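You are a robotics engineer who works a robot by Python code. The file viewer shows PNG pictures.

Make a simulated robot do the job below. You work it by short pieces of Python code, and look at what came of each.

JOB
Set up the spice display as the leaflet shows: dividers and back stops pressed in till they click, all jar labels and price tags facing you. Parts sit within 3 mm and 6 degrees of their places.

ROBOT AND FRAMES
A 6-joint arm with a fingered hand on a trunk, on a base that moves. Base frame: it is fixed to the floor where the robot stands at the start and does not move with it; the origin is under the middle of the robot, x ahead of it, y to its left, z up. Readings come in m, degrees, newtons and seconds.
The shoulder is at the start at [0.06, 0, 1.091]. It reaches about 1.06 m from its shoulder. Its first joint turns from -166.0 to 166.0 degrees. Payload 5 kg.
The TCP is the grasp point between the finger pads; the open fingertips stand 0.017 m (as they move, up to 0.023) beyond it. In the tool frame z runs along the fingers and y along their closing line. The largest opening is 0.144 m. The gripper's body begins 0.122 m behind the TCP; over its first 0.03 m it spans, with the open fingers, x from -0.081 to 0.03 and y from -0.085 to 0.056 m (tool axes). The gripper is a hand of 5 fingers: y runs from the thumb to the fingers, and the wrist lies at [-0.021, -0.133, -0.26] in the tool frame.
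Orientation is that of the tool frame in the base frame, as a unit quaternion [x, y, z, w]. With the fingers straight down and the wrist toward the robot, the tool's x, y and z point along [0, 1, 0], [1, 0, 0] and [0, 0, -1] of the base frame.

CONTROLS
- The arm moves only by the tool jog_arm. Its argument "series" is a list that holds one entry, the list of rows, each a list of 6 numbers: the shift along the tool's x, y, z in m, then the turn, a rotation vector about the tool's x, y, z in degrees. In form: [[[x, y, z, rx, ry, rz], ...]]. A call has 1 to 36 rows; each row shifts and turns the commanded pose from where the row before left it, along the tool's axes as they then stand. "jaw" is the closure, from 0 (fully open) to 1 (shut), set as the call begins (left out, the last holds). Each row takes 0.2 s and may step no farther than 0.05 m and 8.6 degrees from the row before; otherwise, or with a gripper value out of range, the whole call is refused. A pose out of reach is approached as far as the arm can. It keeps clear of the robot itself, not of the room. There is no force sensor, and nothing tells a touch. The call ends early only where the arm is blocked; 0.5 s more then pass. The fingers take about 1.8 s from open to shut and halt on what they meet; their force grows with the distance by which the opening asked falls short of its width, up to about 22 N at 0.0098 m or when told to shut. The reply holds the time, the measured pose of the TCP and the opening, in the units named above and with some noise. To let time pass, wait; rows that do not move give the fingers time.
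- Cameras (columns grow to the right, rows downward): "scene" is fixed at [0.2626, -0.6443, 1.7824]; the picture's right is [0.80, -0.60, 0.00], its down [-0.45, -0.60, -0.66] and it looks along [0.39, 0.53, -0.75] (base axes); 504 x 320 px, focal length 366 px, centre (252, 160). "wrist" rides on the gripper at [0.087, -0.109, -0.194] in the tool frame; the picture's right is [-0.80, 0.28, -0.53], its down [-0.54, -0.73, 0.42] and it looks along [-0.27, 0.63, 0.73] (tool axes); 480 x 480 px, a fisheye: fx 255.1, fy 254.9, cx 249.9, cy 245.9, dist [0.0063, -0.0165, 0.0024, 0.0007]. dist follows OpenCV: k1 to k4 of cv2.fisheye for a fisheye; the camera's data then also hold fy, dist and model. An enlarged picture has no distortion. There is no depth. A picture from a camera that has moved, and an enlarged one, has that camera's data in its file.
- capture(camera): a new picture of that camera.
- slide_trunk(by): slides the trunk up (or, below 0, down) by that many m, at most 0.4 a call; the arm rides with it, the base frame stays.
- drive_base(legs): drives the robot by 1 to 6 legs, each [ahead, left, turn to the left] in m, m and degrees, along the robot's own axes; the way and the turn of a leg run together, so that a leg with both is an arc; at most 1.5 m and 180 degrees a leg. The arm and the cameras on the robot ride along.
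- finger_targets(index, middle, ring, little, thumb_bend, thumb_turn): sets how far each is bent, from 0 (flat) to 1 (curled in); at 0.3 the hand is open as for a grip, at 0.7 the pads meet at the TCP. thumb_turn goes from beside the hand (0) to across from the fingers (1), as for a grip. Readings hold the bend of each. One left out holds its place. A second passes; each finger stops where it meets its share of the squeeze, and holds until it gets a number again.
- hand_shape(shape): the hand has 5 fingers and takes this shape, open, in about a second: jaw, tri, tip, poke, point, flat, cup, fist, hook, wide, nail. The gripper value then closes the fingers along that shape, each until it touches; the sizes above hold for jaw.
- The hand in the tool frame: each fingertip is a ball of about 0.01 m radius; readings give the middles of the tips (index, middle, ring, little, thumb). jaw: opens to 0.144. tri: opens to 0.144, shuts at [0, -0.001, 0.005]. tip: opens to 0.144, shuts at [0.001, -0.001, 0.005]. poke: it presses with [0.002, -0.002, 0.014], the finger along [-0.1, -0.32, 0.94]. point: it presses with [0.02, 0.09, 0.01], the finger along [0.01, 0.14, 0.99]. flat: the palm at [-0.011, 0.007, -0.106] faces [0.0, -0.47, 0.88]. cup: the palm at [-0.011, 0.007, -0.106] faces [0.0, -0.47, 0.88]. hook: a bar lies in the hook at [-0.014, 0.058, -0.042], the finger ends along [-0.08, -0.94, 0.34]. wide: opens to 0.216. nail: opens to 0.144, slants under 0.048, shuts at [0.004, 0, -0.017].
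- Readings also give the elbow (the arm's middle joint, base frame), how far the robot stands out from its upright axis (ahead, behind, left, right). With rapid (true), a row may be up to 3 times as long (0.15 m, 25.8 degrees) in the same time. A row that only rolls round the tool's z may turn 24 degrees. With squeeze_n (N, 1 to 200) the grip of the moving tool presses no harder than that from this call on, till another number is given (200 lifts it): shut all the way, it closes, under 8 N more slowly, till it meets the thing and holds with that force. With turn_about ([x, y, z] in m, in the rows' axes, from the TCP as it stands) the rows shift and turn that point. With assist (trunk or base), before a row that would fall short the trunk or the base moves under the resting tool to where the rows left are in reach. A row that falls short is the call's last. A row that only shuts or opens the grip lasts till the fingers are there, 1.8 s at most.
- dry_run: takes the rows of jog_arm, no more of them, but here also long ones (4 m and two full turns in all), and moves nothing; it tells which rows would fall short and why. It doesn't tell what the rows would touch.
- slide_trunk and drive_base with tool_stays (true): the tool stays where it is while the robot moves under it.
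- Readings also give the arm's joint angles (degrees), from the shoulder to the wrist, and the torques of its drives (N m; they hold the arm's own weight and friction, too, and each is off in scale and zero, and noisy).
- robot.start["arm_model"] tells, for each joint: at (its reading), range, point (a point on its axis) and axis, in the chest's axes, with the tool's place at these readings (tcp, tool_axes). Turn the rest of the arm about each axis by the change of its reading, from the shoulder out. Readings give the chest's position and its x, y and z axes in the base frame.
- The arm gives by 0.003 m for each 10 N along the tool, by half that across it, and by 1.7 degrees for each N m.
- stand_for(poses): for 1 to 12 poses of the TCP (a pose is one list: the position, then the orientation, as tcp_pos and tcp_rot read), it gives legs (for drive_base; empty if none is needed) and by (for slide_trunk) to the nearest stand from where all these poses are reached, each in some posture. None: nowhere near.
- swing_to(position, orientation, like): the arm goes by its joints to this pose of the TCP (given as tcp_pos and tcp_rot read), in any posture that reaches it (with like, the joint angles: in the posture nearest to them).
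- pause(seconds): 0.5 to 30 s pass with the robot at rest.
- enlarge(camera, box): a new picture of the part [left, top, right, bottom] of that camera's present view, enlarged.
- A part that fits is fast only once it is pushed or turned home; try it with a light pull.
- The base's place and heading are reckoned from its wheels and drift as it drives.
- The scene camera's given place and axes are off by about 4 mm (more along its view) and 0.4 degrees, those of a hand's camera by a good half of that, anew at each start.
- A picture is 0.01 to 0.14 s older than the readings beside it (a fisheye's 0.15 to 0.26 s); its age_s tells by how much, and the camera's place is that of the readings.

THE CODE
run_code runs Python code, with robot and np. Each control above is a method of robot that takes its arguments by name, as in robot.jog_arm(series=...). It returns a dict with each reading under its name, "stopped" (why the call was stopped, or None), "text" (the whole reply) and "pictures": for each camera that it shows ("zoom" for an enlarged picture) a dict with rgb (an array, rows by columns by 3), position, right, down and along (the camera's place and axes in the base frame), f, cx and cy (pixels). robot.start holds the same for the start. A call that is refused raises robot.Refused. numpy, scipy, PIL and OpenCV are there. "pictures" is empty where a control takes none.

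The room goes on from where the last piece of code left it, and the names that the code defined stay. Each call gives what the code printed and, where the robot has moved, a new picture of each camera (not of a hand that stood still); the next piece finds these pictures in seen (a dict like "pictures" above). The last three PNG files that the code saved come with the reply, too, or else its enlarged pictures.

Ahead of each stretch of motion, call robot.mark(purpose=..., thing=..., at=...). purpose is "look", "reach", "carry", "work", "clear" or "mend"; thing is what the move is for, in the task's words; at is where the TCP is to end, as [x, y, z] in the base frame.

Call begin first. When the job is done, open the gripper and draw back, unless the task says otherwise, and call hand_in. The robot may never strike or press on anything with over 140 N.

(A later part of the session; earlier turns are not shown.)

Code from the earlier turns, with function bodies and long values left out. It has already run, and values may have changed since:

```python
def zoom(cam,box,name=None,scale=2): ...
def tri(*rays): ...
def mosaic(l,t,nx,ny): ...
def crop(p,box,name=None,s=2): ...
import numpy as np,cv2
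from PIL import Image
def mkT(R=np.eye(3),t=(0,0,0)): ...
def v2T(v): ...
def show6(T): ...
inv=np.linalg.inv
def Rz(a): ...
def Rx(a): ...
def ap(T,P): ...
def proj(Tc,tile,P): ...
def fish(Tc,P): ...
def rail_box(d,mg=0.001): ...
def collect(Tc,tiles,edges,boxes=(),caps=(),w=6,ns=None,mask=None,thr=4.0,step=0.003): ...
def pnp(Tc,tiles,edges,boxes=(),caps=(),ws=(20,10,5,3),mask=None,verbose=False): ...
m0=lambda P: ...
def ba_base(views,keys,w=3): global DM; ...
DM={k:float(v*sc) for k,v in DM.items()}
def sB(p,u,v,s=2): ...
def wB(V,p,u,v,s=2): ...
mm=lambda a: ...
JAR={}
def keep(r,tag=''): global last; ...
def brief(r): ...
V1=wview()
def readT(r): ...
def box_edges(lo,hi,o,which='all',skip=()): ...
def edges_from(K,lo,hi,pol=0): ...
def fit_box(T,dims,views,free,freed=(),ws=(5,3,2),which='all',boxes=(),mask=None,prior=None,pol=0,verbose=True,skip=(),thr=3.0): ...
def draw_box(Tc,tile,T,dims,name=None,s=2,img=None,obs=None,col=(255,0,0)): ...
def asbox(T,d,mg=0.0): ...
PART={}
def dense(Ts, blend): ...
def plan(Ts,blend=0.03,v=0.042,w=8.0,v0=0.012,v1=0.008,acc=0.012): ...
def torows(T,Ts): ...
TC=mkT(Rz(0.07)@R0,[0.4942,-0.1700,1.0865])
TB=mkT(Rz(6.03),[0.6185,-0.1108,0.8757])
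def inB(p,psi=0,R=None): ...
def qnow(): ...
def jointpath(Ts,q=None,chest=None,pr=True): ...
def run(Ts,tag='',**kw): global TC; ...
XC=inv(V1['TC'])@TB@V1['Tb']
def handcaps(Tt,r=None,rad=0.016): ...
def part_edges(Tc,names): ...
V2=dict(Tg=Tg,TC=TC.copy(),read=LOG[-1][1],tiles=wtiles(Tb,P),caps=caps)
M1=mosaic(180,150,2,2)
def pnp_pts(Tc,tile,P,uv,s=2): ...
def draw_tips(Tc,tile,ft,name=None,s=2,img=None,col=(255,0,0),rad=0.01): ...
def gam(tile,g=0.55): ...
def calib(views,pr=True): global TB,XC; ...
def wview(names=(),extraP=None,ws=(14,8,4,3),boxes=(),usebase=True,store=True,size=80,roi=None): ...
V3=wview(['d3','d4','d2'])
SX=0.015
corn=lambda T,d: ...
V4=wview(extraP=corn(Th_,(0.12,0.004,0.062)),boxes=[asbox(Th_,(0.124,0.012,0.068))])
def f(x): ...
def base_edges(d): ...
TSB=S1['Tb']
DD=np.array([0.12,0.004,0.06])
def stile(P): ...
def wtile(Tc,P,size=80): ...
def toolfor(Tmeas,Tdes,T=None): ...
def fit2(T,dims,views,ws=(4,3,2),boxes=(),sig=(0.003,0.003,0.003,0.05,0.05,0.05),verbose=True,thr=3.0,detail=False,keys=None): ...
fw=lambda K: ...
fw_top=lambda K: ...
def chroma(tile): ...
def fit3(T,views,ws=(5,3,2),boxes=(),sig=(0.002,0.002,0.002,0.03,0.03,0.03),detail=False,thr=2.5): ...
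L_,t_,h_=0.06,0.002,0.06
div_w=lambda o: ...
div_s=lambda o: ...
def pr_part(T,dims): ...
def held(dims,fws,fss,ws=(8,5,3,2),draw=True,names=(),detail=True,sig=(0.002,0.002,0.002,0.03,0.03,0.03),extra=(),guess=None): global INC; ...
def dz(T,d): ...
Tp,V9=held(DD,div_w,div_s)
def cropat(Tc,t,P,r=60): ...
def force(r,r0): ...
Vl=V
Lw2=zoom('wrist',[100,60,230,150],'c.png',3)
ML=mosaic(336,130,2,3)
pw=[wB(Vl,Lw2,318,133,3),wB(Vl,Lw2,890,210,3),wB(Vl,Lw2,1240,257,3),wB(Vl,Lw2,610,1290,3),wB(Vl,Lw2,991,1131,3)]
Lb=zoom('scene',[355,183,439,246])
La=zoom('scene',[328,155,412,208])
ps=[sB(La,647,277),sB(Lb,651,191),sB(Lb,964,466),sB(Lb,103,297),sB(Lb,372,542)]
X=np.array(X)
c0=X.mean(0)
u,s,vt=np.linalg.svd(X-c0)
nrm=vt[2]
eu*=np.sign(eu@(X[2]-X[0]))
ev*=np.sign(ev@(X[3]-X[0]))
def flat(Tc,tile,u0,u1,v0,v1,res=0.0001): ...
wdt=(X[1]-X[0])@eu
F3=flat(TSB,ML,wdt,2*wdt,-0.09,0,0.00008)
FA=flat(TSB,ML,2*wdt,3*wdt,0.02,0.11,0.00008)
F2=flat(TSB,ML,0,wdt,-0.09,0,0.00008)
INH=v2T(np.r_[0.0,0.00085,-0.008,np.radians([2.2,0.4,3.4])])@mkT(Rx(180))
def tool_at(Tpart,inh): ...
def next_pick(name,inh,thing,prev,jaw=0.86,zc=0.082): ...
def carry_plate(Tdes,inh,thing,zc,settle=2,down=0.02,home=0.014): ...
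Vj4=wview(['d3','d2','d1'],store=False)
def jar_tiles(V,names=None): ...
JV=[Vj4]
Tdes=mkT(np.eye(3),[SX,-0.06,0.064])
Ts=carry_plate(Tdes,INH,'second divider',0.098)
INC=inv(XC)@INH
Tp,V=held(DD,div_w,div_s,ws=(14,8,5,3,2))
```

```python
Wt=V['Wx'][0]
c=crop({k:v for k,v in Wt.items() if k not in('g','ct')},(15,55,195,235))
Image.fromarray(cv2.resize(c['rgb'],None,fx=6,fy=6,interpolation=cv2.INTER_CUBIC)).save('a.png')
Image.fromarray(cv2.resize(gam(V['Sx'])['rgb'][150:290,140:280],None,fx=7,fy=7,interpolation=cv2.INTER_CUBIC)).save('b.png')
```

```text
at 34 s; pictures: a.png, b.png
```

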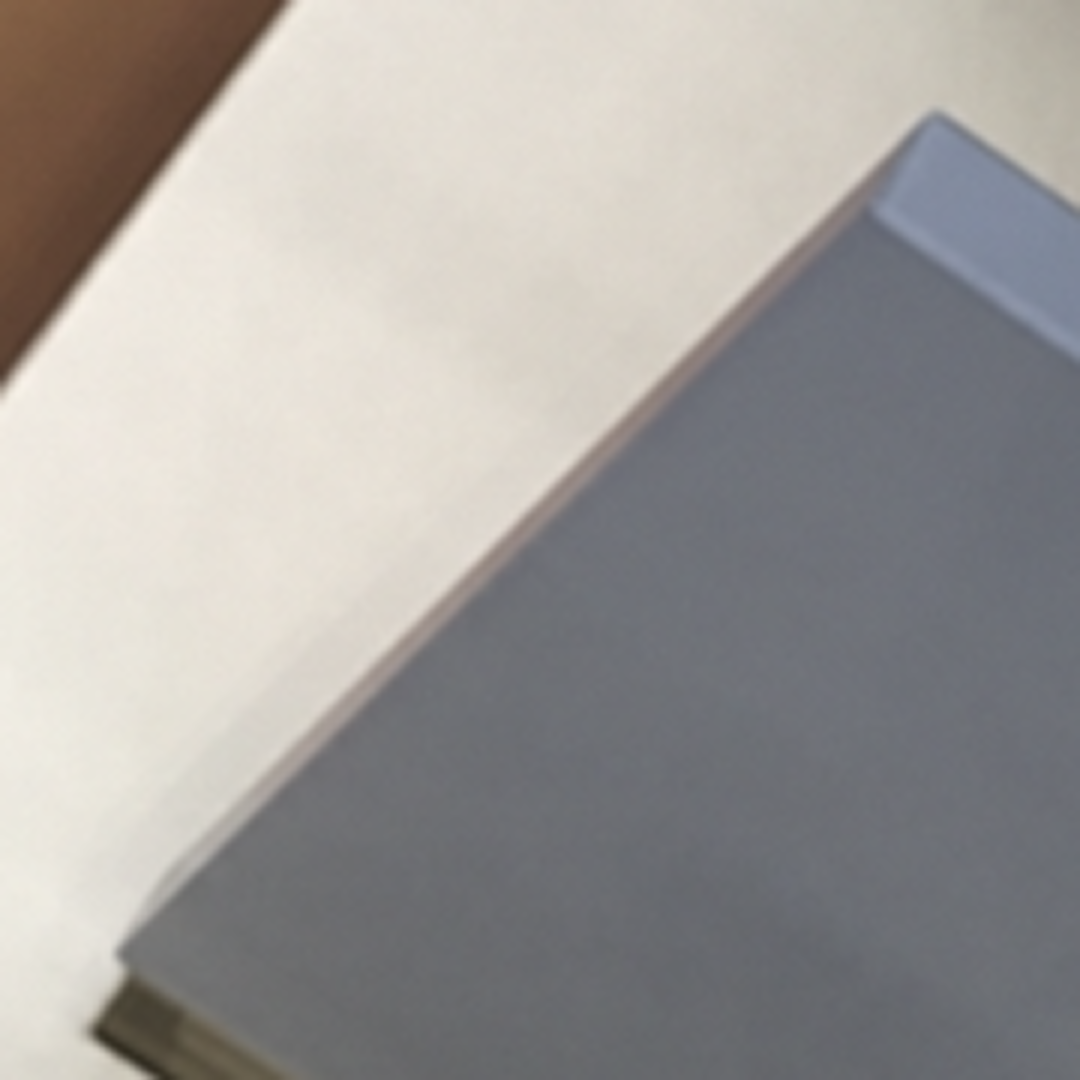

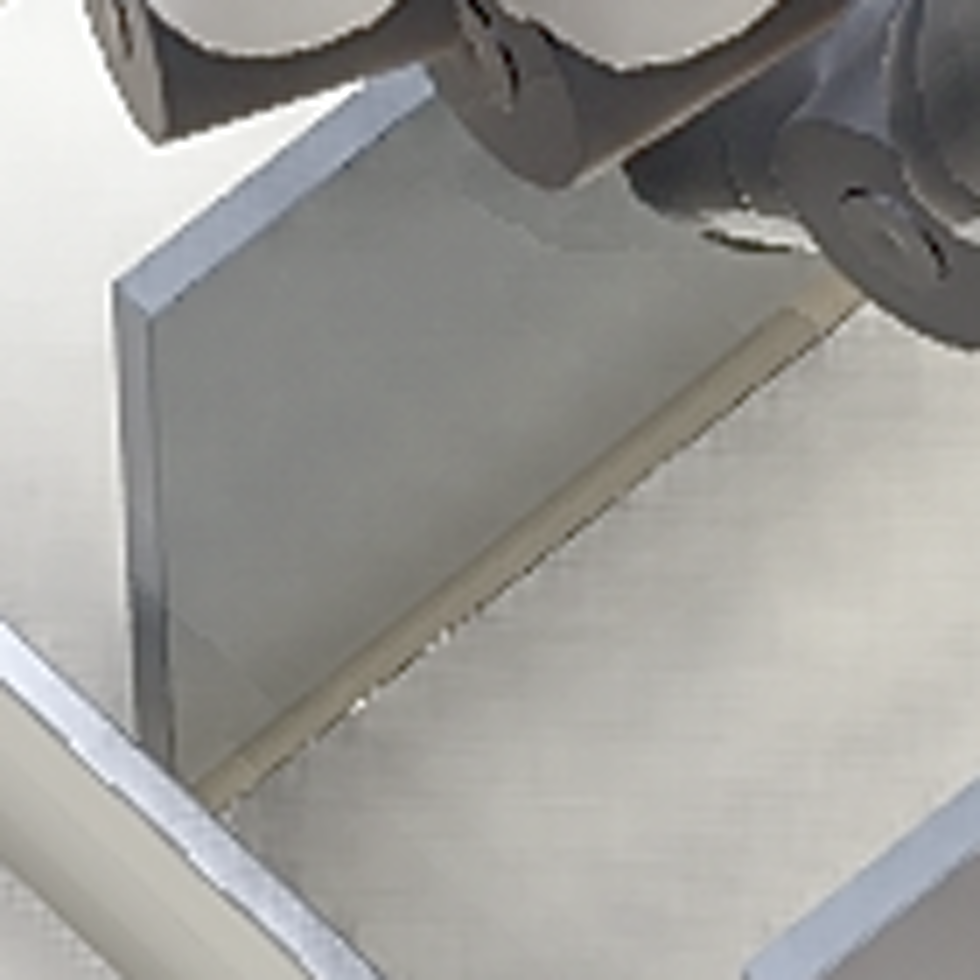

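```python
import re
s_=open('/workdir/lib.py').read()
s_=s_.replace("    k=(sc*wt).argmax(1);out=","    k=(sc*wt).argmax(1)\n    for i in np.where(pol[idx]==3)[0]:\n        r=sc[i];pk=np.where((r[1:-1]>=r[:-2])&(r[1:-1]>r[2:])&(r[1:-1]>max(3.5,0.16*r.max())))[0]\n        if len(pk): k[i]=pk[-1]+1\n    out=")
s_=s_.replace("[(a,b,n,min(mode,1))]","[(a,b,n,1 if mode==2 else mode)]")
open('/workdir/lib.py','w').write(s_);exec(s_)
div_w=lambda o:[((-L_,-t_,0),(L_,-t_,0),(0,1,0),0,0,1),((-L_,t_,0),(L_,t_,0),(0,1,0),1,0,1),((L_,t_,-0.004),(L_,t_,-h_),(-1,0,0),3,0,1),((-L_,t_,-h_),(L_,t_,-h_),(0,0,1),2,0,1),((L_,-t_,0),(L_,t_,0),(-1,0,0),2,0,2)]
div_s0=div_s
div_s=lambda o:div_s0(o)+[((-L_,-t_,-h_),(L_,-t_,-h_),(0,0,1),2,0,0.8)]
def refit(V,dims,fws,fss,ws=(6,4,3),T0=None,sig=(0.002,0.002,0.002,0.03,0.03,0.03),extra=()):
    global INC
    caps=handcaps(V['Tt'],rad=0.0125);bx=[rail_box(DM)]+[asbox(*PART[n],0.0005) for n in PART]+[(np.eye(4),(-.09,-.14,-.03),(.09,.14,0.0005))]+list(extra)
    T,obs=fit3(V['Tp'] if T0 is None else T0,[(V['Tb'],V['Wx'],caps,fws),(TSB,[V['Sx']],caps,fss)],ws=ws,boxes=bx,detail=True,sig=sig);pr_part(T,dims)
    print('   in tool',show6(inv(V['Tt'])@T@mkT(Rx(180))))
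    a=draw_box(V['Tb'],gam(V['Wx'][0],0.7),T,dims,obs=obs[0]);b=draw_box(TSB,gam(V['Sx'],0.7),T,dims,obs=obs[1],s=3)
    Image.fromarray(np.hstack([a,b[:,276:1236]])).resize((1440,720),Image.LANCZOS).save('a.png')
    V['Tp']=T;INC=inv(V['Tb'])@T;return T
Tp=refit(V,DD,div_w,div_s0);Tp=refit(V,DD,div_w,div_s)
```

```text
edges [(0, 0, 52, -0.1, 0.9), (0, 1, 51, 0.0, 1.0), (0, 2, 37, -0.1, 1.0), (0, 3, 54, 0.0, 1.0), (0, 4, 2, -0.0, 1.0), (1, 0, 5, -0.1, 1.0), (1, 1, 4, 0.5, 1.0), (1, 2, 36, -0.2, 1.0), (1, 3, 2, 0.6, 0.5)]
   part [ 15.42 -59.38  65.14   0.23  -1.29   0.13] bottom ends [[-43.21, -59.26, 3.81], [76.76, -59.0, 6.5]]
   in tool [ 0.88  0.5  -8.67  2.51  1.82  3.25]
   edges [(0, 0, 52, -0.1, 0.9), (0, 1, 51, 0.0, 1.0), (0, 2, 37, -0.1, 1.0), (0, 3, 54, 0.0, 1.0), (0, 4, 2, -0.0, 1.0), (1, 0, 5, -0.1, 1.0), (1, 1, 4, 0.5, 1.0), (1, 2, 36, -0.2, 1.0), (1, 3, 2, 0.6, 0.5), (1, 4, 35, 0.0, 1.0)]
   part [ 15.42 -59.38  65.14   0.23  -1.29   0.13] bottom ends [[-43.21, -59.27, 3.81], [76.76, -59.0, 6.51]]
   in tool [ 0.88  0.5  -8.68  2.5   1.83  3.24]
at 34 s; pictures: a.png
```

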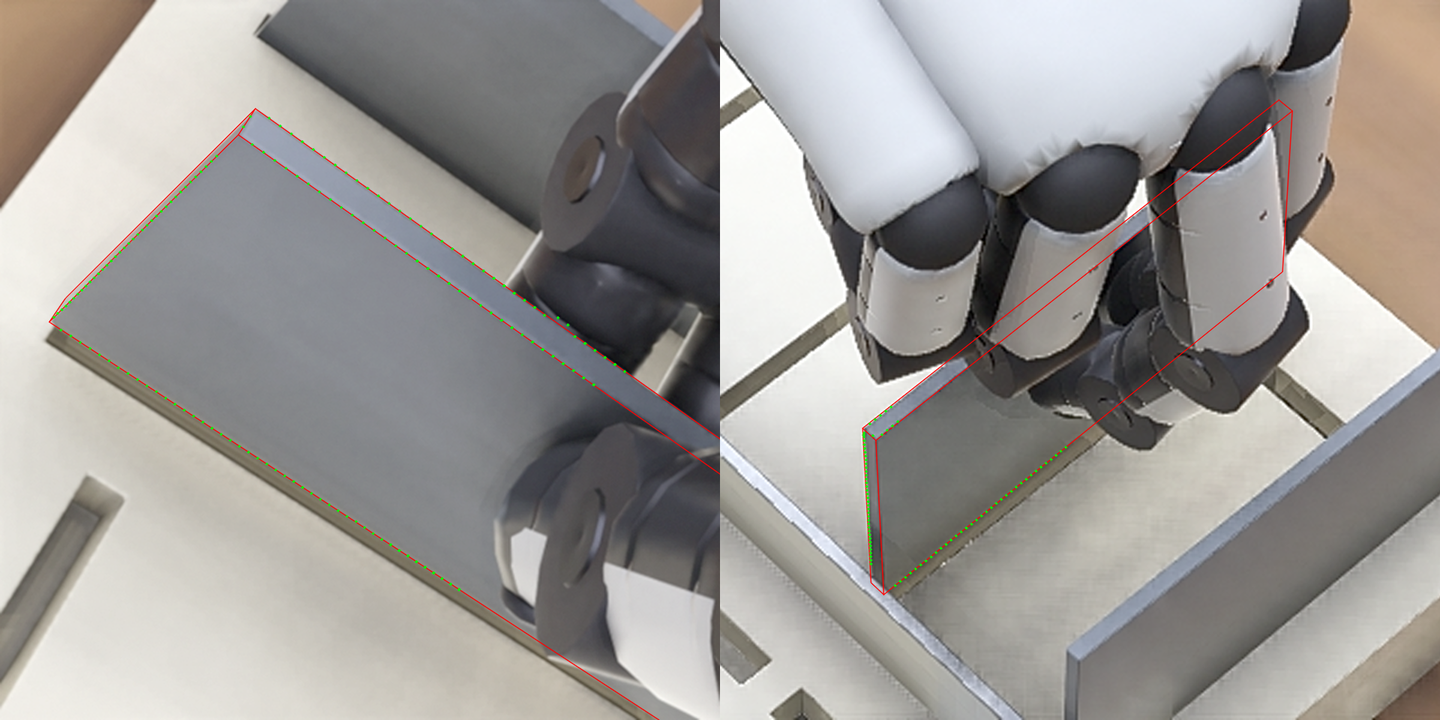

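```python
def enter(Tp,Thome,zs,settle=2):
    Ts=[toolfor(Tp,mkT(t=(0,0,z))@Thome) for z in zs];run(Ts+[Ts[-1]]*settle,'enter')
rfree=last
Thome=mkT(np.eye(3),[SX,-0.06,0.052])
enter(Tp,Thome,[0.011,0.0098,0.0088,0.007,0.0045])
print('force',force(last,rfree))
Tp,V=held(DD,div_w,div_s0)
```

```text
enter t 35.2 stopped None read-cmd(tool) [-0.88  1.11 -1.91 -0.08 -0.02  0.21] w 0.0006 q [ 12.1  15.2 117.5 -69.2  55.2  92. ] chest z 1.0897
force [-0.5  0.4 -0.1]
wrist pnp n 1230 med 0.19 inl 1.0 tool-cmd (tool axes) [ 0.26  0.1  -0.34  0.06 -0.04 -0.09] tiles 13
   edges [(0, 0, 52, -0.1, 1.0), (0, 1, 52, 0.1, 1.0), (0, 2, 35, 0.1, 1.0), (0, 4, 2, -0.3, 1.0), (1, 0, 5, -0.1, 1.0), (1, 1, 4, 0.3, 1.0), (1, 2, 30, -0.0, 1.0), (1, 3, 2, 0.9, 0.5)]
   part [ 16.06 -59.9   56.48  -0.44   0.83  -0.51] bottom ends [[-44.81, -59.82, -2.64], [75.17, -60.89, -4.38]]
   change in hand [ 0.34  0.38  0.13 -0.62  0.91 -0.65]  in tool [ 1.24  0.15 -8.84  1.92  0.88  3.88]
at 35 s; pictures: scene, wrist, a.png
```

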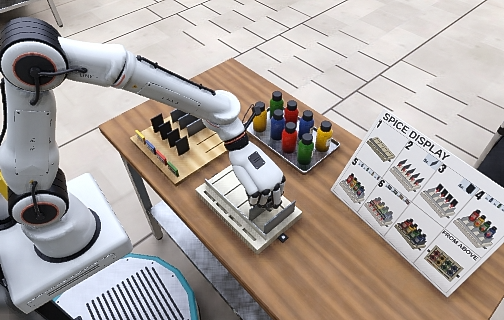

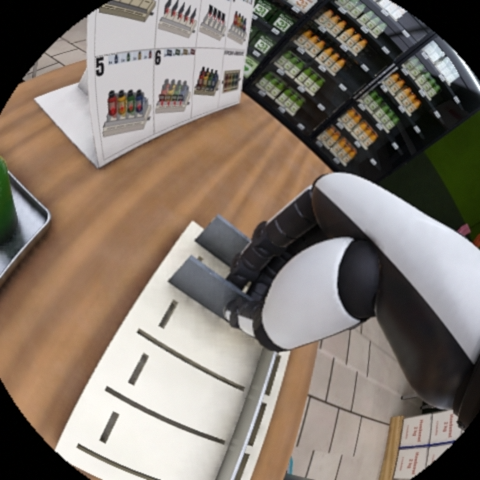

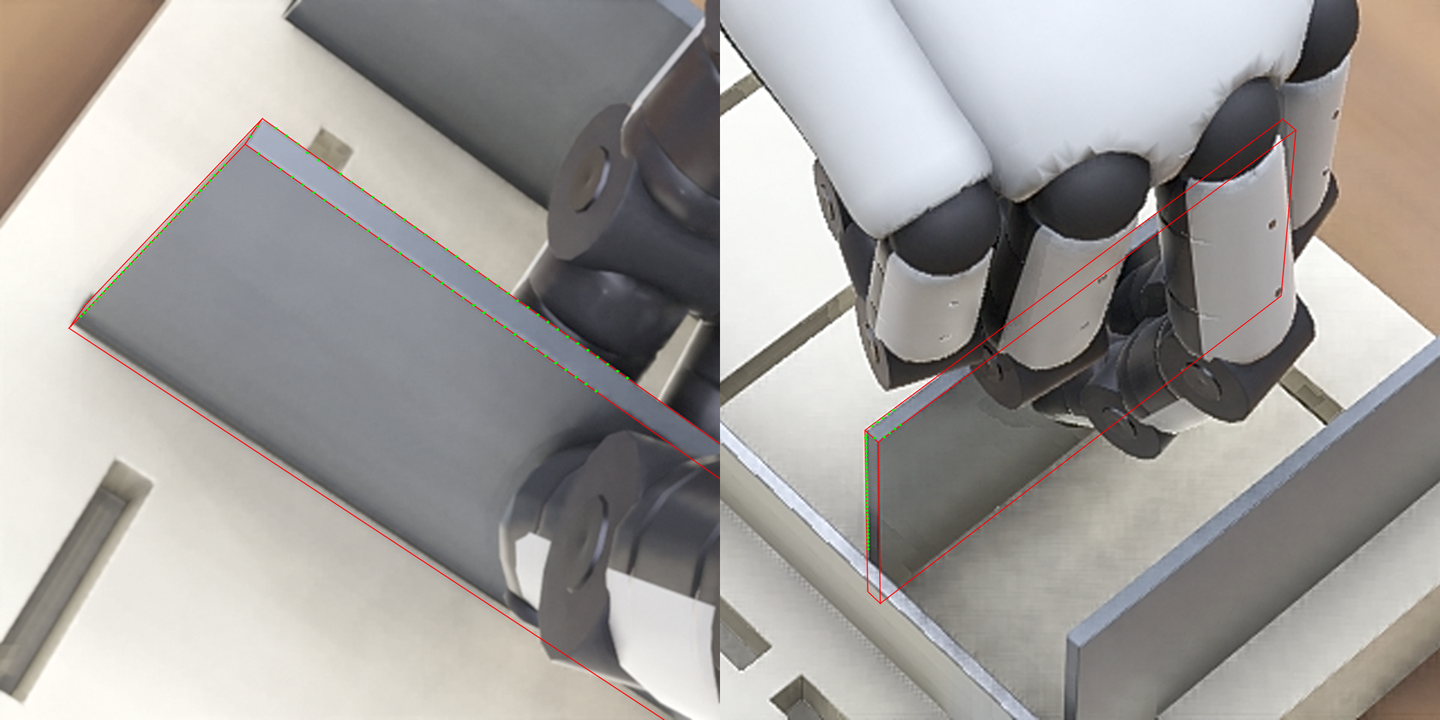

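```python
def press_pull(Tp,Thome,thing,over=0.0085,pull=0.0028):
    d=Tp[2,3]-Thome[2,3]
    A=mkT(t=TB[:3,:3]@np.r_[0.5*(Thome[:2,3]-Tp[:2,3]),0])@dz(TC,-d)
    robot.mark(purpose='work',thing=thing,at=list(A[:3,3]))
    run([dz(A,d/2),dz(A,-0.001),dz(A,-over*0.6),dz(A,-over),dz(A,-over)],'press');print('   force',force(last,rfree))
    run([dz(A,-over*0.4),dz(A,0),dz(A,pull),dz(A,pull),dz(A,pull)],'pull');print('   force',force(last,rfree))
press_pull(Tp,Thome,'second divider')
Tp,V=held(DD,div_w,div_s0)
```

```text
press t 36.4 stopped None read-cmd(tool) [-2.34  2.39 -8.4  -0.22  0.32  0.1 ] w 0.0015 q [ 12.2  15.8 117.9 -69.9  54.4  93.6] chest z 1.0905
   force [  1.2   0.1 -17.8]
pull t 37.5 stopped None read-cmd(tool) [-1.05 -0.07  3.17  0.14  0.12  0.09] w 0.0015 q [ 12.1  15.5 117.8 -69.4  54.9  92.7] chest z 1.0904
   force [-0.3  0.6  3.4]
wrist pnp n 1067 med 0.19 inl 1.0 tool-cmd (tool axes) [ 0.52 -0.42  2.35  0.08 -0.06 -0.05] tiles 11
   edges [(0, 0, 52, -0.1, 0.9), (0, 1, 51, 0.1, 1.0), (0, 2, 32, 0.0, 1.0), (0, 4, 2, -0.1, 1.0), (1, 0, 6, -0.1, 1.0), (1, 1, 5, 0.2, 1.0), (1, 2, 25, -0.1, 1.0), (1, 3, 2, 0.9, 0.5)]
   part [ 15.05 -60.01  52.06  -0.37   0.19  -0.32] bottom ends [[-45.15, -60.07, -7.74], [74.85, -60.74, -8.14]]
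   change in hand [-0.62 -0.48 -0.04  0.05 -0.67  0.23]  in tool [ 0.59  0.59 -8.78  1.95  1.55  3.66]
at 38 s; pictures: scene, wrist, a.png
```

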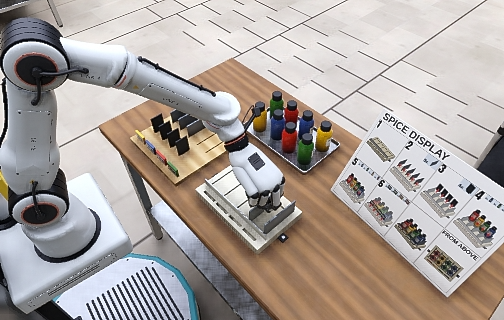

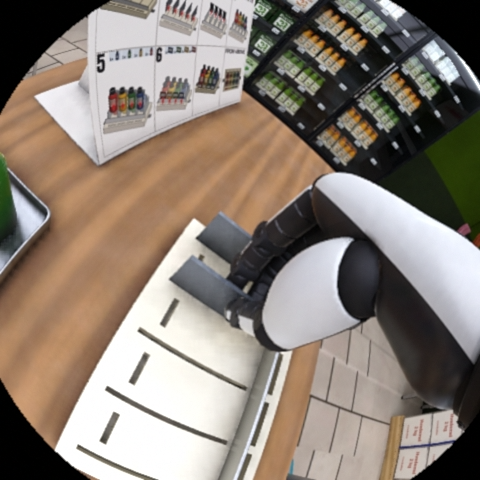

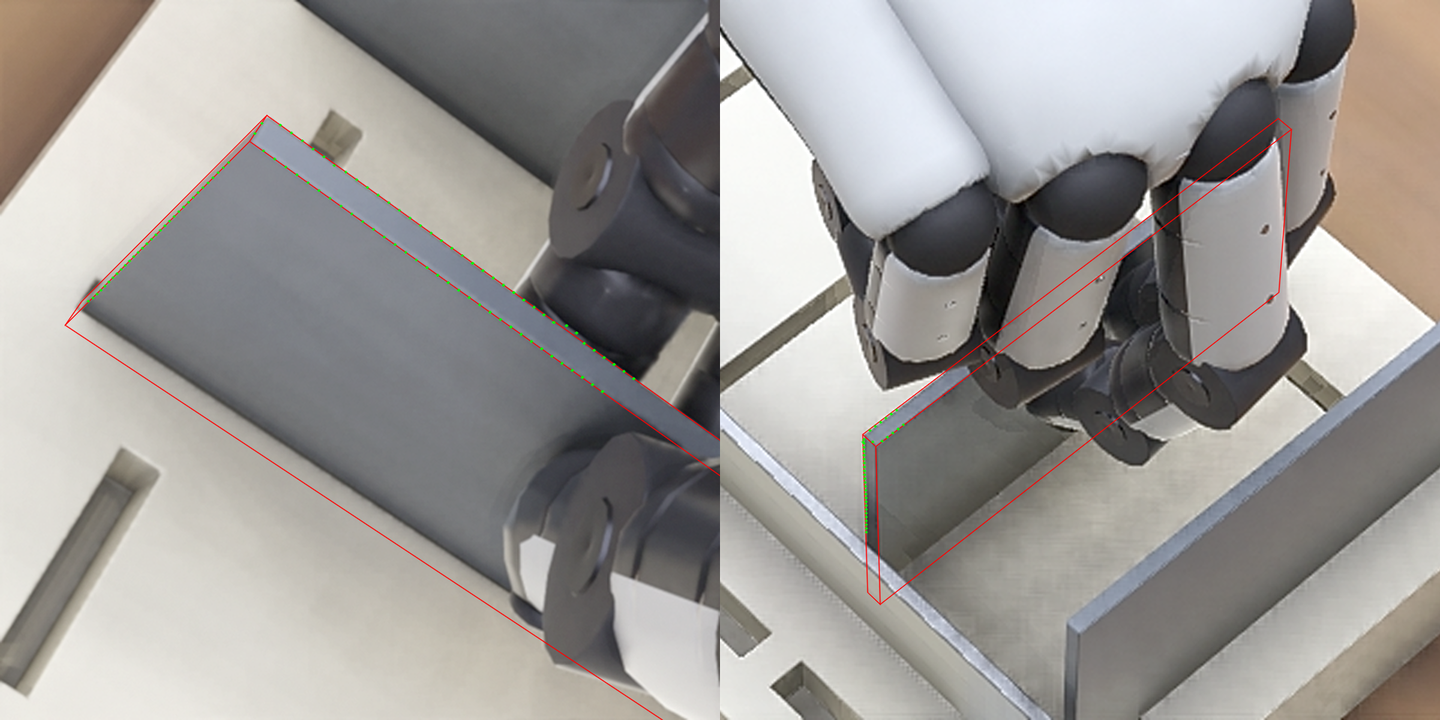

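```python
PART['D4']=[Thome.copy(),DD.copy()]
INH=v2T(np.r_[0.0003,0.0006,-0.0083,np.radians([2.3,0.4,3.35])])@mkT(Rx(180))
INH2=v2T(np.r_[0.0005,0.0006,-0.0084,np.radians([2.35,1.0,3.35])])@mkT(Rx(180))
next_pick('d3',INH,'third divider','second divider',zc=0.092)
run([TC],'close',jaw=1.0);print(last['fingertips'])
del PART['d3']
Vj=wview(['d2','d1'],store=False);jar_tiles(Vj);JV.append(Vj)
Thome=mkT(np.eye(3),[SX,0.0,0.052])
carry_plate(mkT(t=(0,0,0.012))@Thome,INH2,'third divider',0.098)
INC=inv(XC)@INH2;rfree=last
Tp,V=held(DD,div_w,div_s,ws=(14,8,5,3,3))
```

```text
rows 17 end [-34.  33.  93. -63.  90. 104.] max step [5. 3. 4. 1. 4. 3.] min|j5| 55.0 elbow 92.0 118.0 err 0.0
open t 39.0 stopped None read-cmd(tool) [-1.07  0.1  -0.53  0.03  0.11  0.1 ] w 0.0206 q [ 12.1  15.3 117.7 -69.3  55.   92.4] chest z 1.0906
reach d3 t 43.4 stopped None read-cmd(tool) [-0.53  0.24  0.87 -0.23 -0.06  0.15] w 0.0207 q [-33.6  32.9  93.8 -63.2  90.3 103.9] chest z 1.0914
close t 44.7 stopped None read-cmd(tool) [-0.44  0.34  1.07 -0.35  0.04  0.15] w 0.0011 q [-33.6  32.9  93.8 -63.2  90.4 104. ] chest z 1.0913
[[0.012, 0.0093, 0.0065], [-0.0131, 0.0077, 0.0056], [-0.0345, -0.01, -0.0808], [-0.0511, -0.0106, -0.0904], [0.0004, -0.0119, 0.0028]]
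wrist pnp n 516 med 0.31 inl 0.79 tool-cmd (tool axes) [ 0.35 -0.18  0.57 -0.21 -0.1  -0.02] tiles 6
rows 16 end [  5.  12. 120. -68.  60.  95.] max step [5. 4. 5. 1. 4. 3.] min|j5| 60.0 elbow 92.0 120.0 err 0.0
carry t 48.5 stopped None read-cmd(tool) [-2.28  0.63 -0.13 -0.15 -0.04  0.38] w 0.0004 q [  4.8  12.  120.6 -68.6  60.1  95.3] chest z 1.0901
wrist pnp n 944 med 0.16 inl 0.99 tool-cmd (tool axes) [-0.59  0.27  0.06 -0.05 -0.05  0.17] tiles 10
   edges [(0, 0, 53, -0.0, 1.0), (0, 1, 52, -0.0, 1.0), (0, 2, 37, -0.1, 1.0), (0, 3, 54, -0.0, 1.0), (0, 4, 2, -0.1, 1.0), (1, 0, 4, -0.1, 1.0), (1, 1, 3, 0.3, 1.0), (1, 2, 33, -0.6, 1.0), (1, 3, 2, 0.2, 0.0), (1, 4, 40, -0.3, 1.0)]
   part [14.17  0.91 65.25  0.83  0.48  2.56] bottom ends [[-46.28, -0.92, 5.73], [73.59, 4.45, 4.78]]
   change in hand [-0.27  1.2   1.29  0.88  0.44  2.73]  in tool [ 0.28 -0.56 -9.73  3.22  0.64  0.6 ]
at 49 s; pictures: scene, wrist, a.png
```

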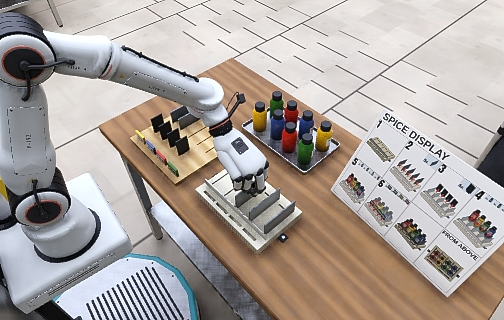

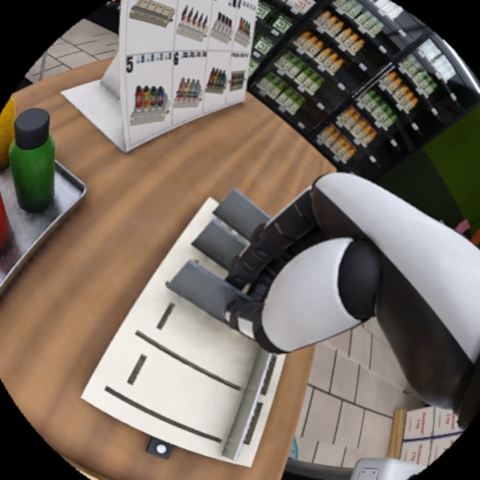

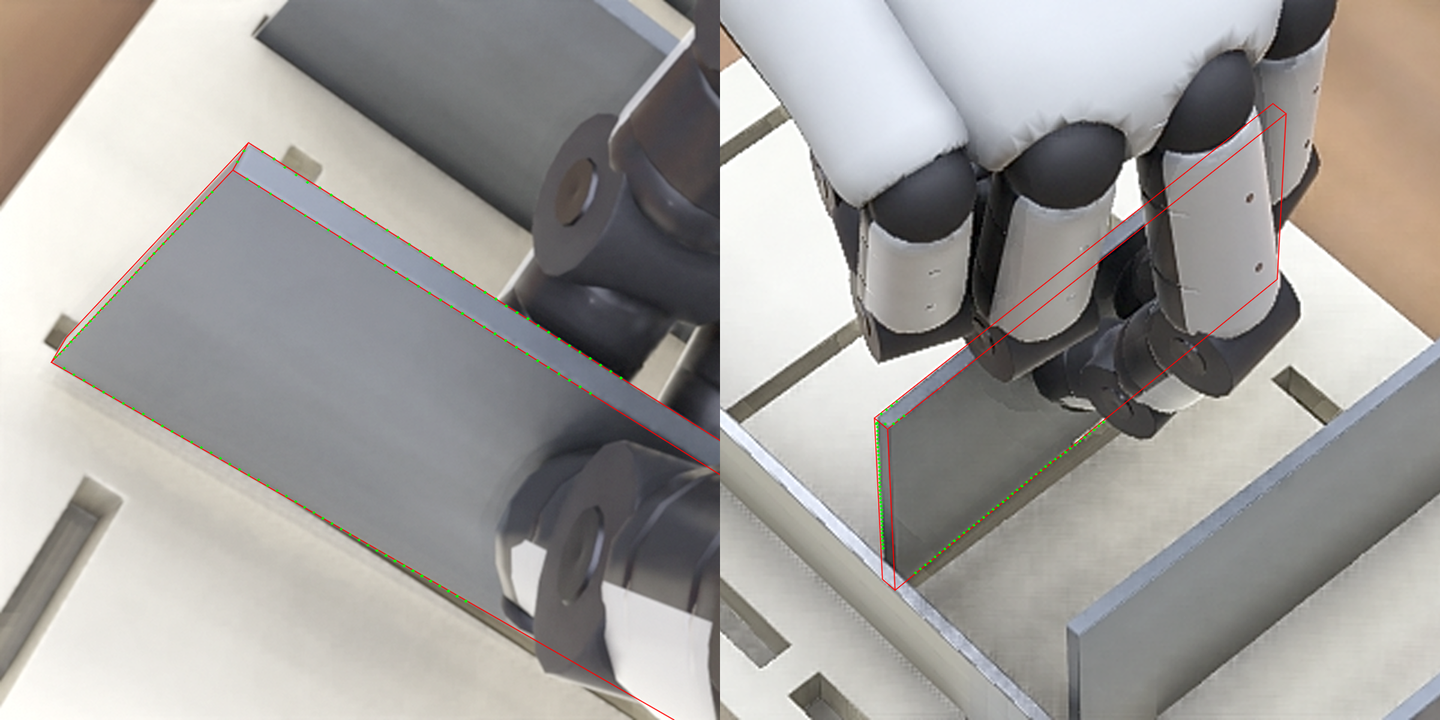

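```python
enter(Tp,Thome,[0.012,0.0108])
Tp,V=held(DD,div_w,div_s,ws=(8,5,3,3))
```

```text
enter t 49.4 stopped None read-cmd(tool) [-2.63  1.63 -0.02 -0.15 -0.12 -0.02] w 0.0001 q [  4.2  13.1 120.1 -69.7  61.9  97.8] chest z 1.09
wrist pnp n 851 med 0.16 inl 0.99 tool-cmd (tool axes) [-0.27  0.04 -0.37 -0.13 -0.25 -0.18] tiles 10
   edges [(0, 0, 53, 0.0, 0.9), (0, 1, 52, -0.0, 1.0), (0, 2, 37, 0.1, 1.0), (0, 3, 54, 0.0, 1.0), (0, 4, 2, -0.1, 1.0), (1, 0, 3, -0.1, 1.0), (1, 1, 2, 0.2, 1.0), (1, 2, 33, 0.1, 1.0), (1, 3, 2, 1.2, 0.5), (1, 4, 41, 0.0, 1.0)]
   part [15.32  0.26 63.18  0.07  0.23  0.36] bottom ends [[-44.91, -0.05, 3.42], [75.08, 0.71, 2.94]]
   change in hand [-0.03 -0.01 -0.03  0.15  0.    0.02]  in tool [ 0.25 -0.55 -9.7   3.37  0.64  0.58]
at 49 s; pictures: scene, wrist, a.png
```

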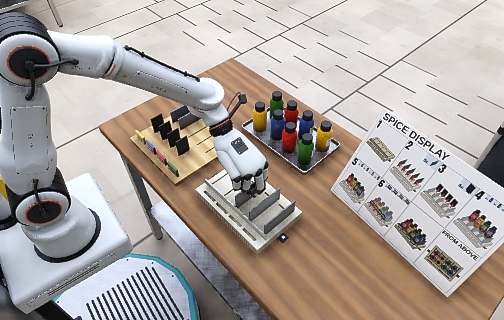

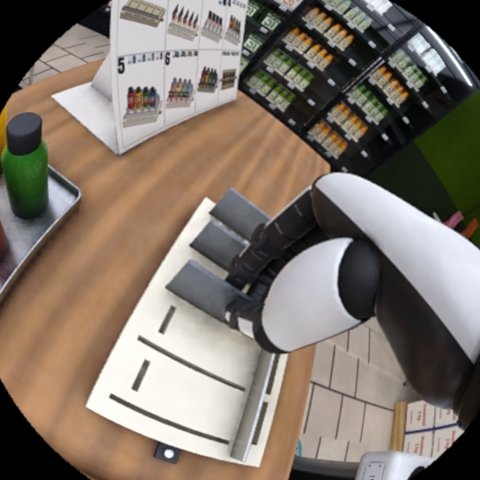

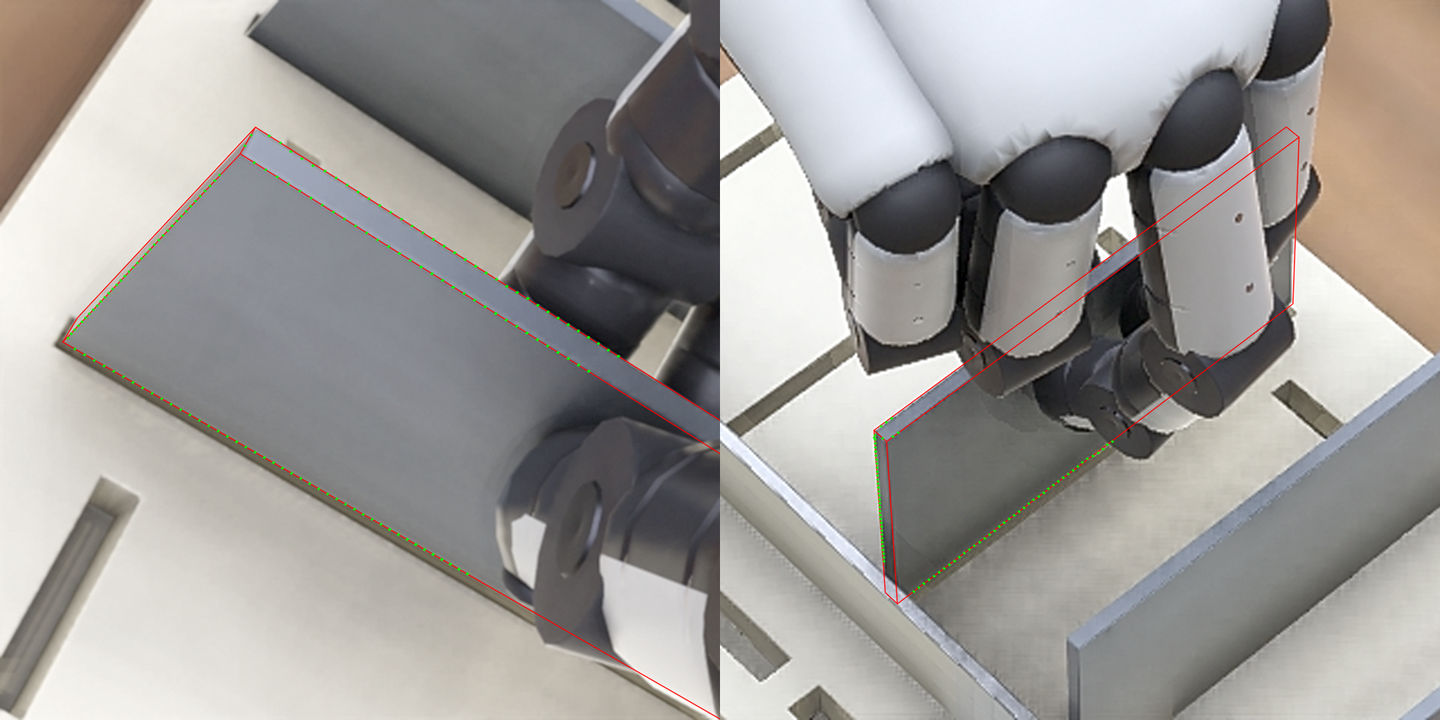

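```python
def inside(Tp,dims,lim=-0.0018): return ap(Tp,[(-dims[0]/2,0,-dims[2]),(dims[0]/2,0,-dims[2])])[:,2].max()<lim
enter(Tp,Thome,[0.0098,0.0088,0.007,0.0045])
print('force',force(last,rfree))
Tp,V=held(DD,div_w,div_s0)
if inside(Tp,DD):
    press_pull(Tp,Thome,'third divider');Tp,V=held(DD,div_w,div_s0)
```

```text
enter t 50.7 stopped None read-cmd(tool) [-1.1   2.13 -0.19  0.36 -0.2   0.18] w 0.0 q [  4.4  13.7 120.2 -69.5  61.1  98.9] chest z 1.09
force [-0.5 -0.3 -0.6]
wrist pnp n 931 med 0.2 inl 0.99 tool-cmd (tool axes) [-0.78 -0.22 -0.6   0.28 -0.23 -0.11] tiles 11
   edges [(0, 0, 53, -0.0, 1.0), (0, 1, 52, 0.0, 1.0), (0, 2, 35, 0.0, 1.0), (0, 4, 2, -0.2, 1.0), (1, 0, 2, -0.1, 1.0), (1, 1, 2, 0.1, 1.0), (1, 2, 28, -0.0, 1.0), (1, 3, 2, 0.7, 0.5)]
   part [14.68  0.05 56.53  0.19  0.02 -0.08] bottom ends [[-45.35, 0.33, -3.44], [74.65, 0.17, -3.49]]
   change in hand [ 0.19 -0.15 -0.2  -0.22  0.05 -0.  ]  in tool [ 0.44 -0.41 -9.5   3.15  0.59  0.58]
press t 51.8 stopped None read-cmd(tool) [-0.11  0.81 -8.92  0.12  0.13 -0.04] w 0.0 q [  4.4  14.3 120.4 -70.1  60.4 100.3] chest z 1.0921
   force [  1.   -1.4 -17.2]
pull t 53.1 stopped None read-cmd(tool) [-2.42  0.77  1.51 -0.1  -0.11  0.07] w 0.0 q [  4.2  14.1 120.4 -70.2  61.  100. ] chest z 1.0906
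   force [ 2.2 -0.5  5.1]
wrist pnp n 680 med 0.2 inl 0.99 tool-cmd (tool axes) [-0.33 -0.13  1.98 -0.05 -0.16 -0.04] tiles 9
   edges [(0, 0, 54, -0.0, 1.0), (0, 1, 52, 0.0, 1.0), (0, 2, 32, 0.0, 1.0), (0, 4, 2, -0.1, 1.0), (1, 0, 2, -0.0, 1.0), (1, 1, 2, 0.2, 1.0), (1, 2, 25, -0.0, 1.0), (1, 3, 2, 1.1, 0.5)]
   part [15.09 -0.1  52.01 -0.19  0.24 -0.13] bottom ends [[-45.16, -0.16, -7.74], [74.84, -0.43, -8.24]]
   change in hand [-0.17  0.06 -0.22 -0.05  0.29  0.02]  in tool [ 0.27 -0.49 -9.28  3.1   0.31  0.56]
at 53 s; pictures: scene, wrist, a.png
```

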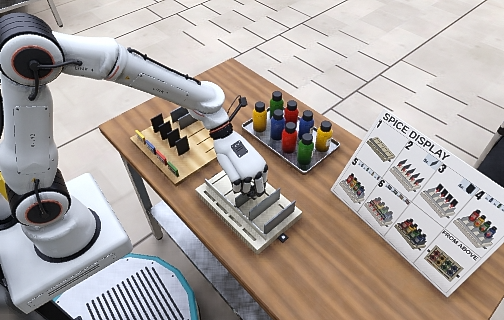

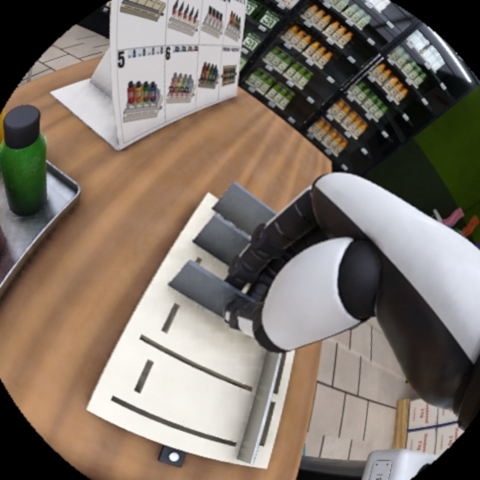

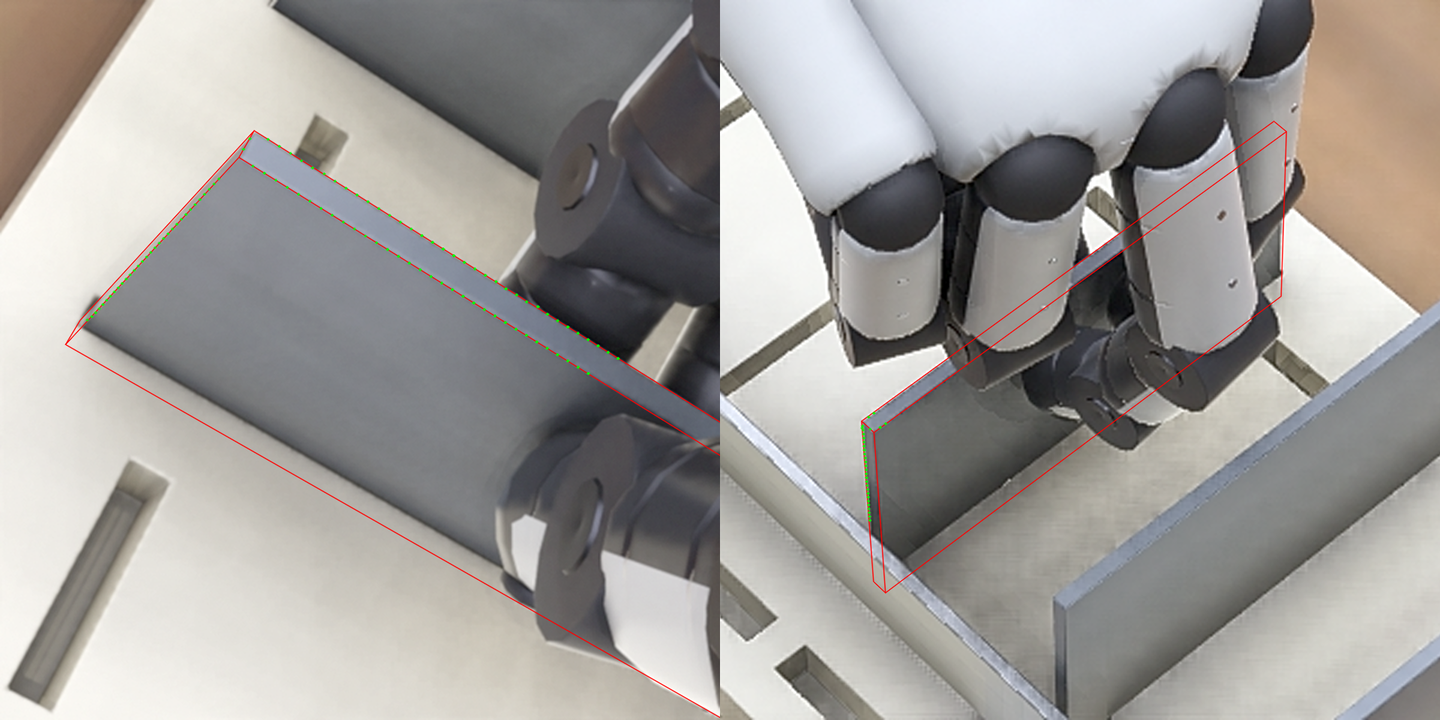

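```python
PART['D3']=[Thome.copy(),DD.copy()]
Tr,dr_,obs=fit_box(mkT(Rz(90),[-0.0516,0,0.0235]),(0.268,0.003,0.0235),[(V1['Tb'],V1['tiles'],()),(V4['Tb'],V4['tiles'],V4['caps']),(TSB,[M1],())],free=(1,2),freed=(0,1),ws=(3,2,2),skip=[(0,0,0),(0,1,0),(1,0,0),(1,1,0)])
INH=v2T(np.r_[0.0003,0.0002,-0.0085,np.radians([2.5,0.4,2.6])])@mkT(Rx(180))
INH2=v2T(np.r_[0.0005,0.0002,-0.0088,np.radians([2.6,0.9,2.4])])@mkT(Rx(180))
next_pick('d2',INH,'fourth divider','third divider',zc=0.092)
run([TC],'close',jaw=1.0);print(last['fingertips'])
del PART['d2']
Thome=mkT(np.eye(3),[SX,0.06,0.052])
carry_plate(mkT(t=(0,0,0.012))@Thome,INH2,'fourth divider',0.098)
INC=inv(XC)@INH2;rfree=last
Tp,V=held(DD,div_w,div_s,ws=(16,10,5,3,3))
```

```text
fit [(668, 0.16, 1.0), (241, 0.2, 1.0), (303, 0.2, 0.96)] [-52.01   0.    23.54   0.     0.    90.  ] [269.73   2.94  23.5 ]
rows 17 end [-38.  37.  87. -63.  96. 103.] max step [5. 3. 5. 1. 4. 3.] min|j5| 61.0 elbow 86.0 120.0 err 0.0
open t 54.6 stopped None read-cmd(tool) [-2.07  1.22 -0.37 -0.11  0.12  0.08] w 0.0217 q [  4.1  13.9 120.4 -70.1  61.  100. ] chest z 1.0907
reach d2 t 58.4 stopped None read-cmd(tool) [ 0.72  2.29  0.09 -0.24 -0.3   0.08] w 0.0218 q [-37.6  36.7  87.4 -63.3  96.2 103.2] chest z 1.0909
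close t 60.1 stopped None read-cmd(tool) [ 0.59  2.49 -0.2  -0.24 -0.3   0.08] w 0.0012 q [-37.6  36.7  87.5 -63.3  96.2 103.2] chest z 1.0909
[[0.0133, 0.0083, 0.0054], [-0.0116, 0.0075, 0.0045], [-0.0352, -0.0103, -0.0862], [-0.0519, -0.0109, -0.0944], [0.0011, -0.0118, 0.0029]]
rows 16 end [ -3.  12. 121. -68.  66.  99.] max step [4. 4. 6. 1. 4. 3.] min|j5| 66.0 elbow 86.0 121.0 err 0.0
carry t 63.9 stopped None read-cmd(tool) [-2.79  1.78 -0.73  0.21 -0.    0.23] w 0.0005 q [ -3.   11.4 121.5 -67.7  65.8  98.9] chest z 1.0901
wrist pnp n 611 med 0.07 inl 0.98 tool-cmd (tool axes) [-0.48  0.66  0.28  0.22 -0.14  0.08] tiles 8
   edges [(0, 0, 51, -0.0, 0.9), (0, 1, 52, -0.0, 1.0), (0, 2, 37, 0.0, 1.0), (0, 3, 54, 0.0, 1.0), (0, 4, 2, -0.1, 1.0), (1, 0, 3, -0.0, 1.0), (1, 1, 3, 0.3, 1.0), (1, 2, 32, -0.2, 1.0), (1, 3, 2, 0.7, 0.5), (1, 4, 47, -0.0, 0.9)]
   part [14.14 60.25 64.22  0.58  0.67  1.24] bottom ends [[-46.55, 59.55, 4.92], [73.41, 62.14, 3.53]]
   change in hand [-0.43  0.97  0.46  0.36  0.53  1.33]  in tool [ 0.11 -0.77 -9.3   2.96  0.41  1.06]
at 64 s; pictures: scene, wrist, a.png
```

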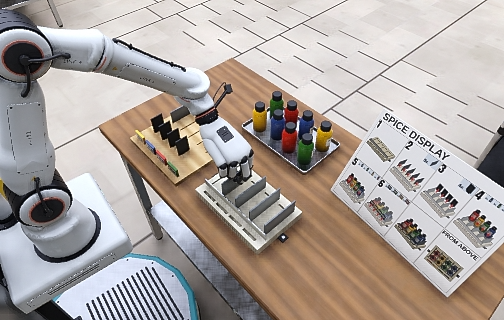

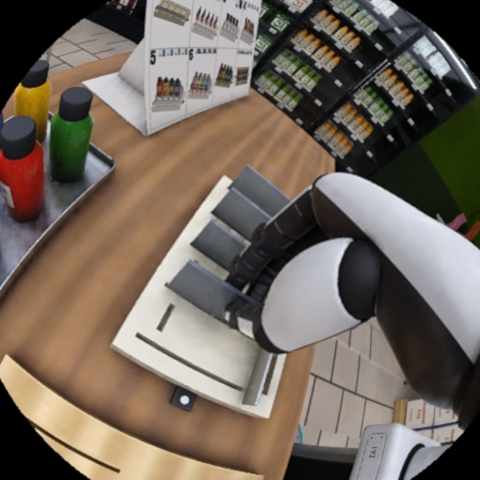

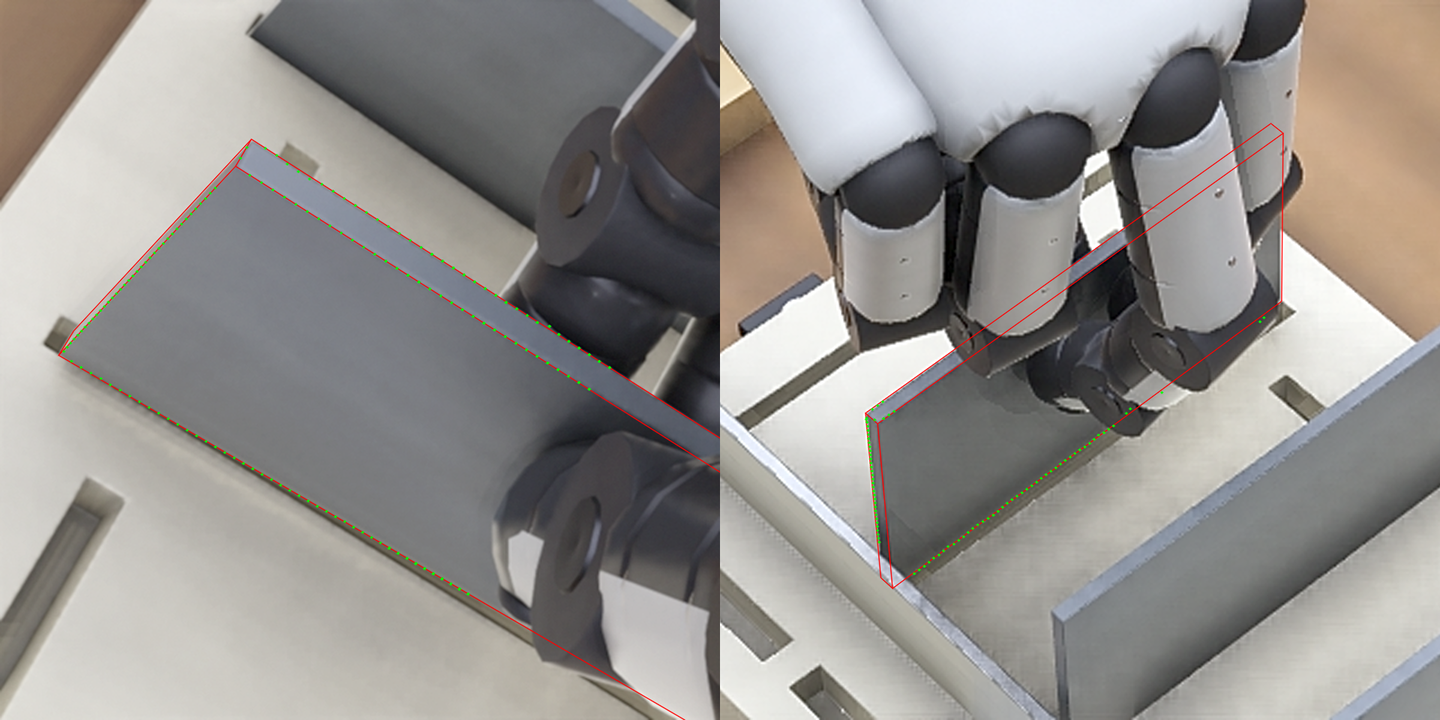

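```python
DM.update(rx=-0.052,rt=0.003,rh=0.0237,rl=0.135)
def err_ends(Tp,Thome,dims):
    e=ap(inv(Thome)@Tp,[(-dims[0]/2,0,-dims[2]),(dims[0]/2,0,-dims[2])])-np.array([(-dims[0]/2,0,0),(dims[0]/2,0,0)])
    return abs(e[:,:2]).max()
def insert_div(thing):
    global Tp,V
    if err_ends(Tp,Thome,DD)>0.0012:
        enter(Tp,Thome,[0.0113,0.0106]);Tp,V=held(DD,div_w,div_s,ws=(8,5,3,3))
    if err_ends(Tp,Thome,DD)>0.0012: print('still off');return
    enter(Tp,Thome,[0.0098,0.0088,0.007,0.0045]);print('force',force(last,rfree))
    Tp,V=held(DD,div_w,div_s0)
    if inside(Tp,DD):
        press_pull(Tp,Thome,thing);Tp,V=held(DD,div_w,div_s0)
insert_div('fourth divider')
```

```text
enter t 64.8 stopped None read-cmd(tool) [-2.08 -0.11 -1.26 -0.05  0.01  0.13] w 0.0006 q [ -3.5  11.8 121.5 -68.6  66.3 101. ] chest z 1.0901
wrist pnp n 526 med 0.09 inl 0.98 tool-cmd (tool axes) [ 0.18 -0.29 -0.16  0.03 -0.11 -0.15] tiles 7
   edges [(0, 0, 51, -0.0, 0.9), (0, 1, 50, 0.0, 1.0), (0, 2, 37, -0.0, 1.0), (0, 3, 53, 0.0, 1.0), (0, 4, 2, -0.0, 1.0), (1, 0, 3, -0.1, 1.0), (1, 1, 3, 0.1, 1.0), (1, 2, 34, -0.1, 1.0), (1, 3, 2, 2.1, 0.0), (1, 4, 48, -0.1, 0.9)]
   part [15.18 60.7  62.92  0.62 -0.82  1.06] bottom ends [[-43.96, 60.25, 2.07], [76.01, 62.47, 3.79]]
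   change in hand [-0.46 -0.31 -0.06  0.81 -0.8   0.83]  in tool [-0.35 -0.47 -9.22  3.76  1.23  0.25]
still off
at 65 s; pictures: scene, wrist, a.png
```

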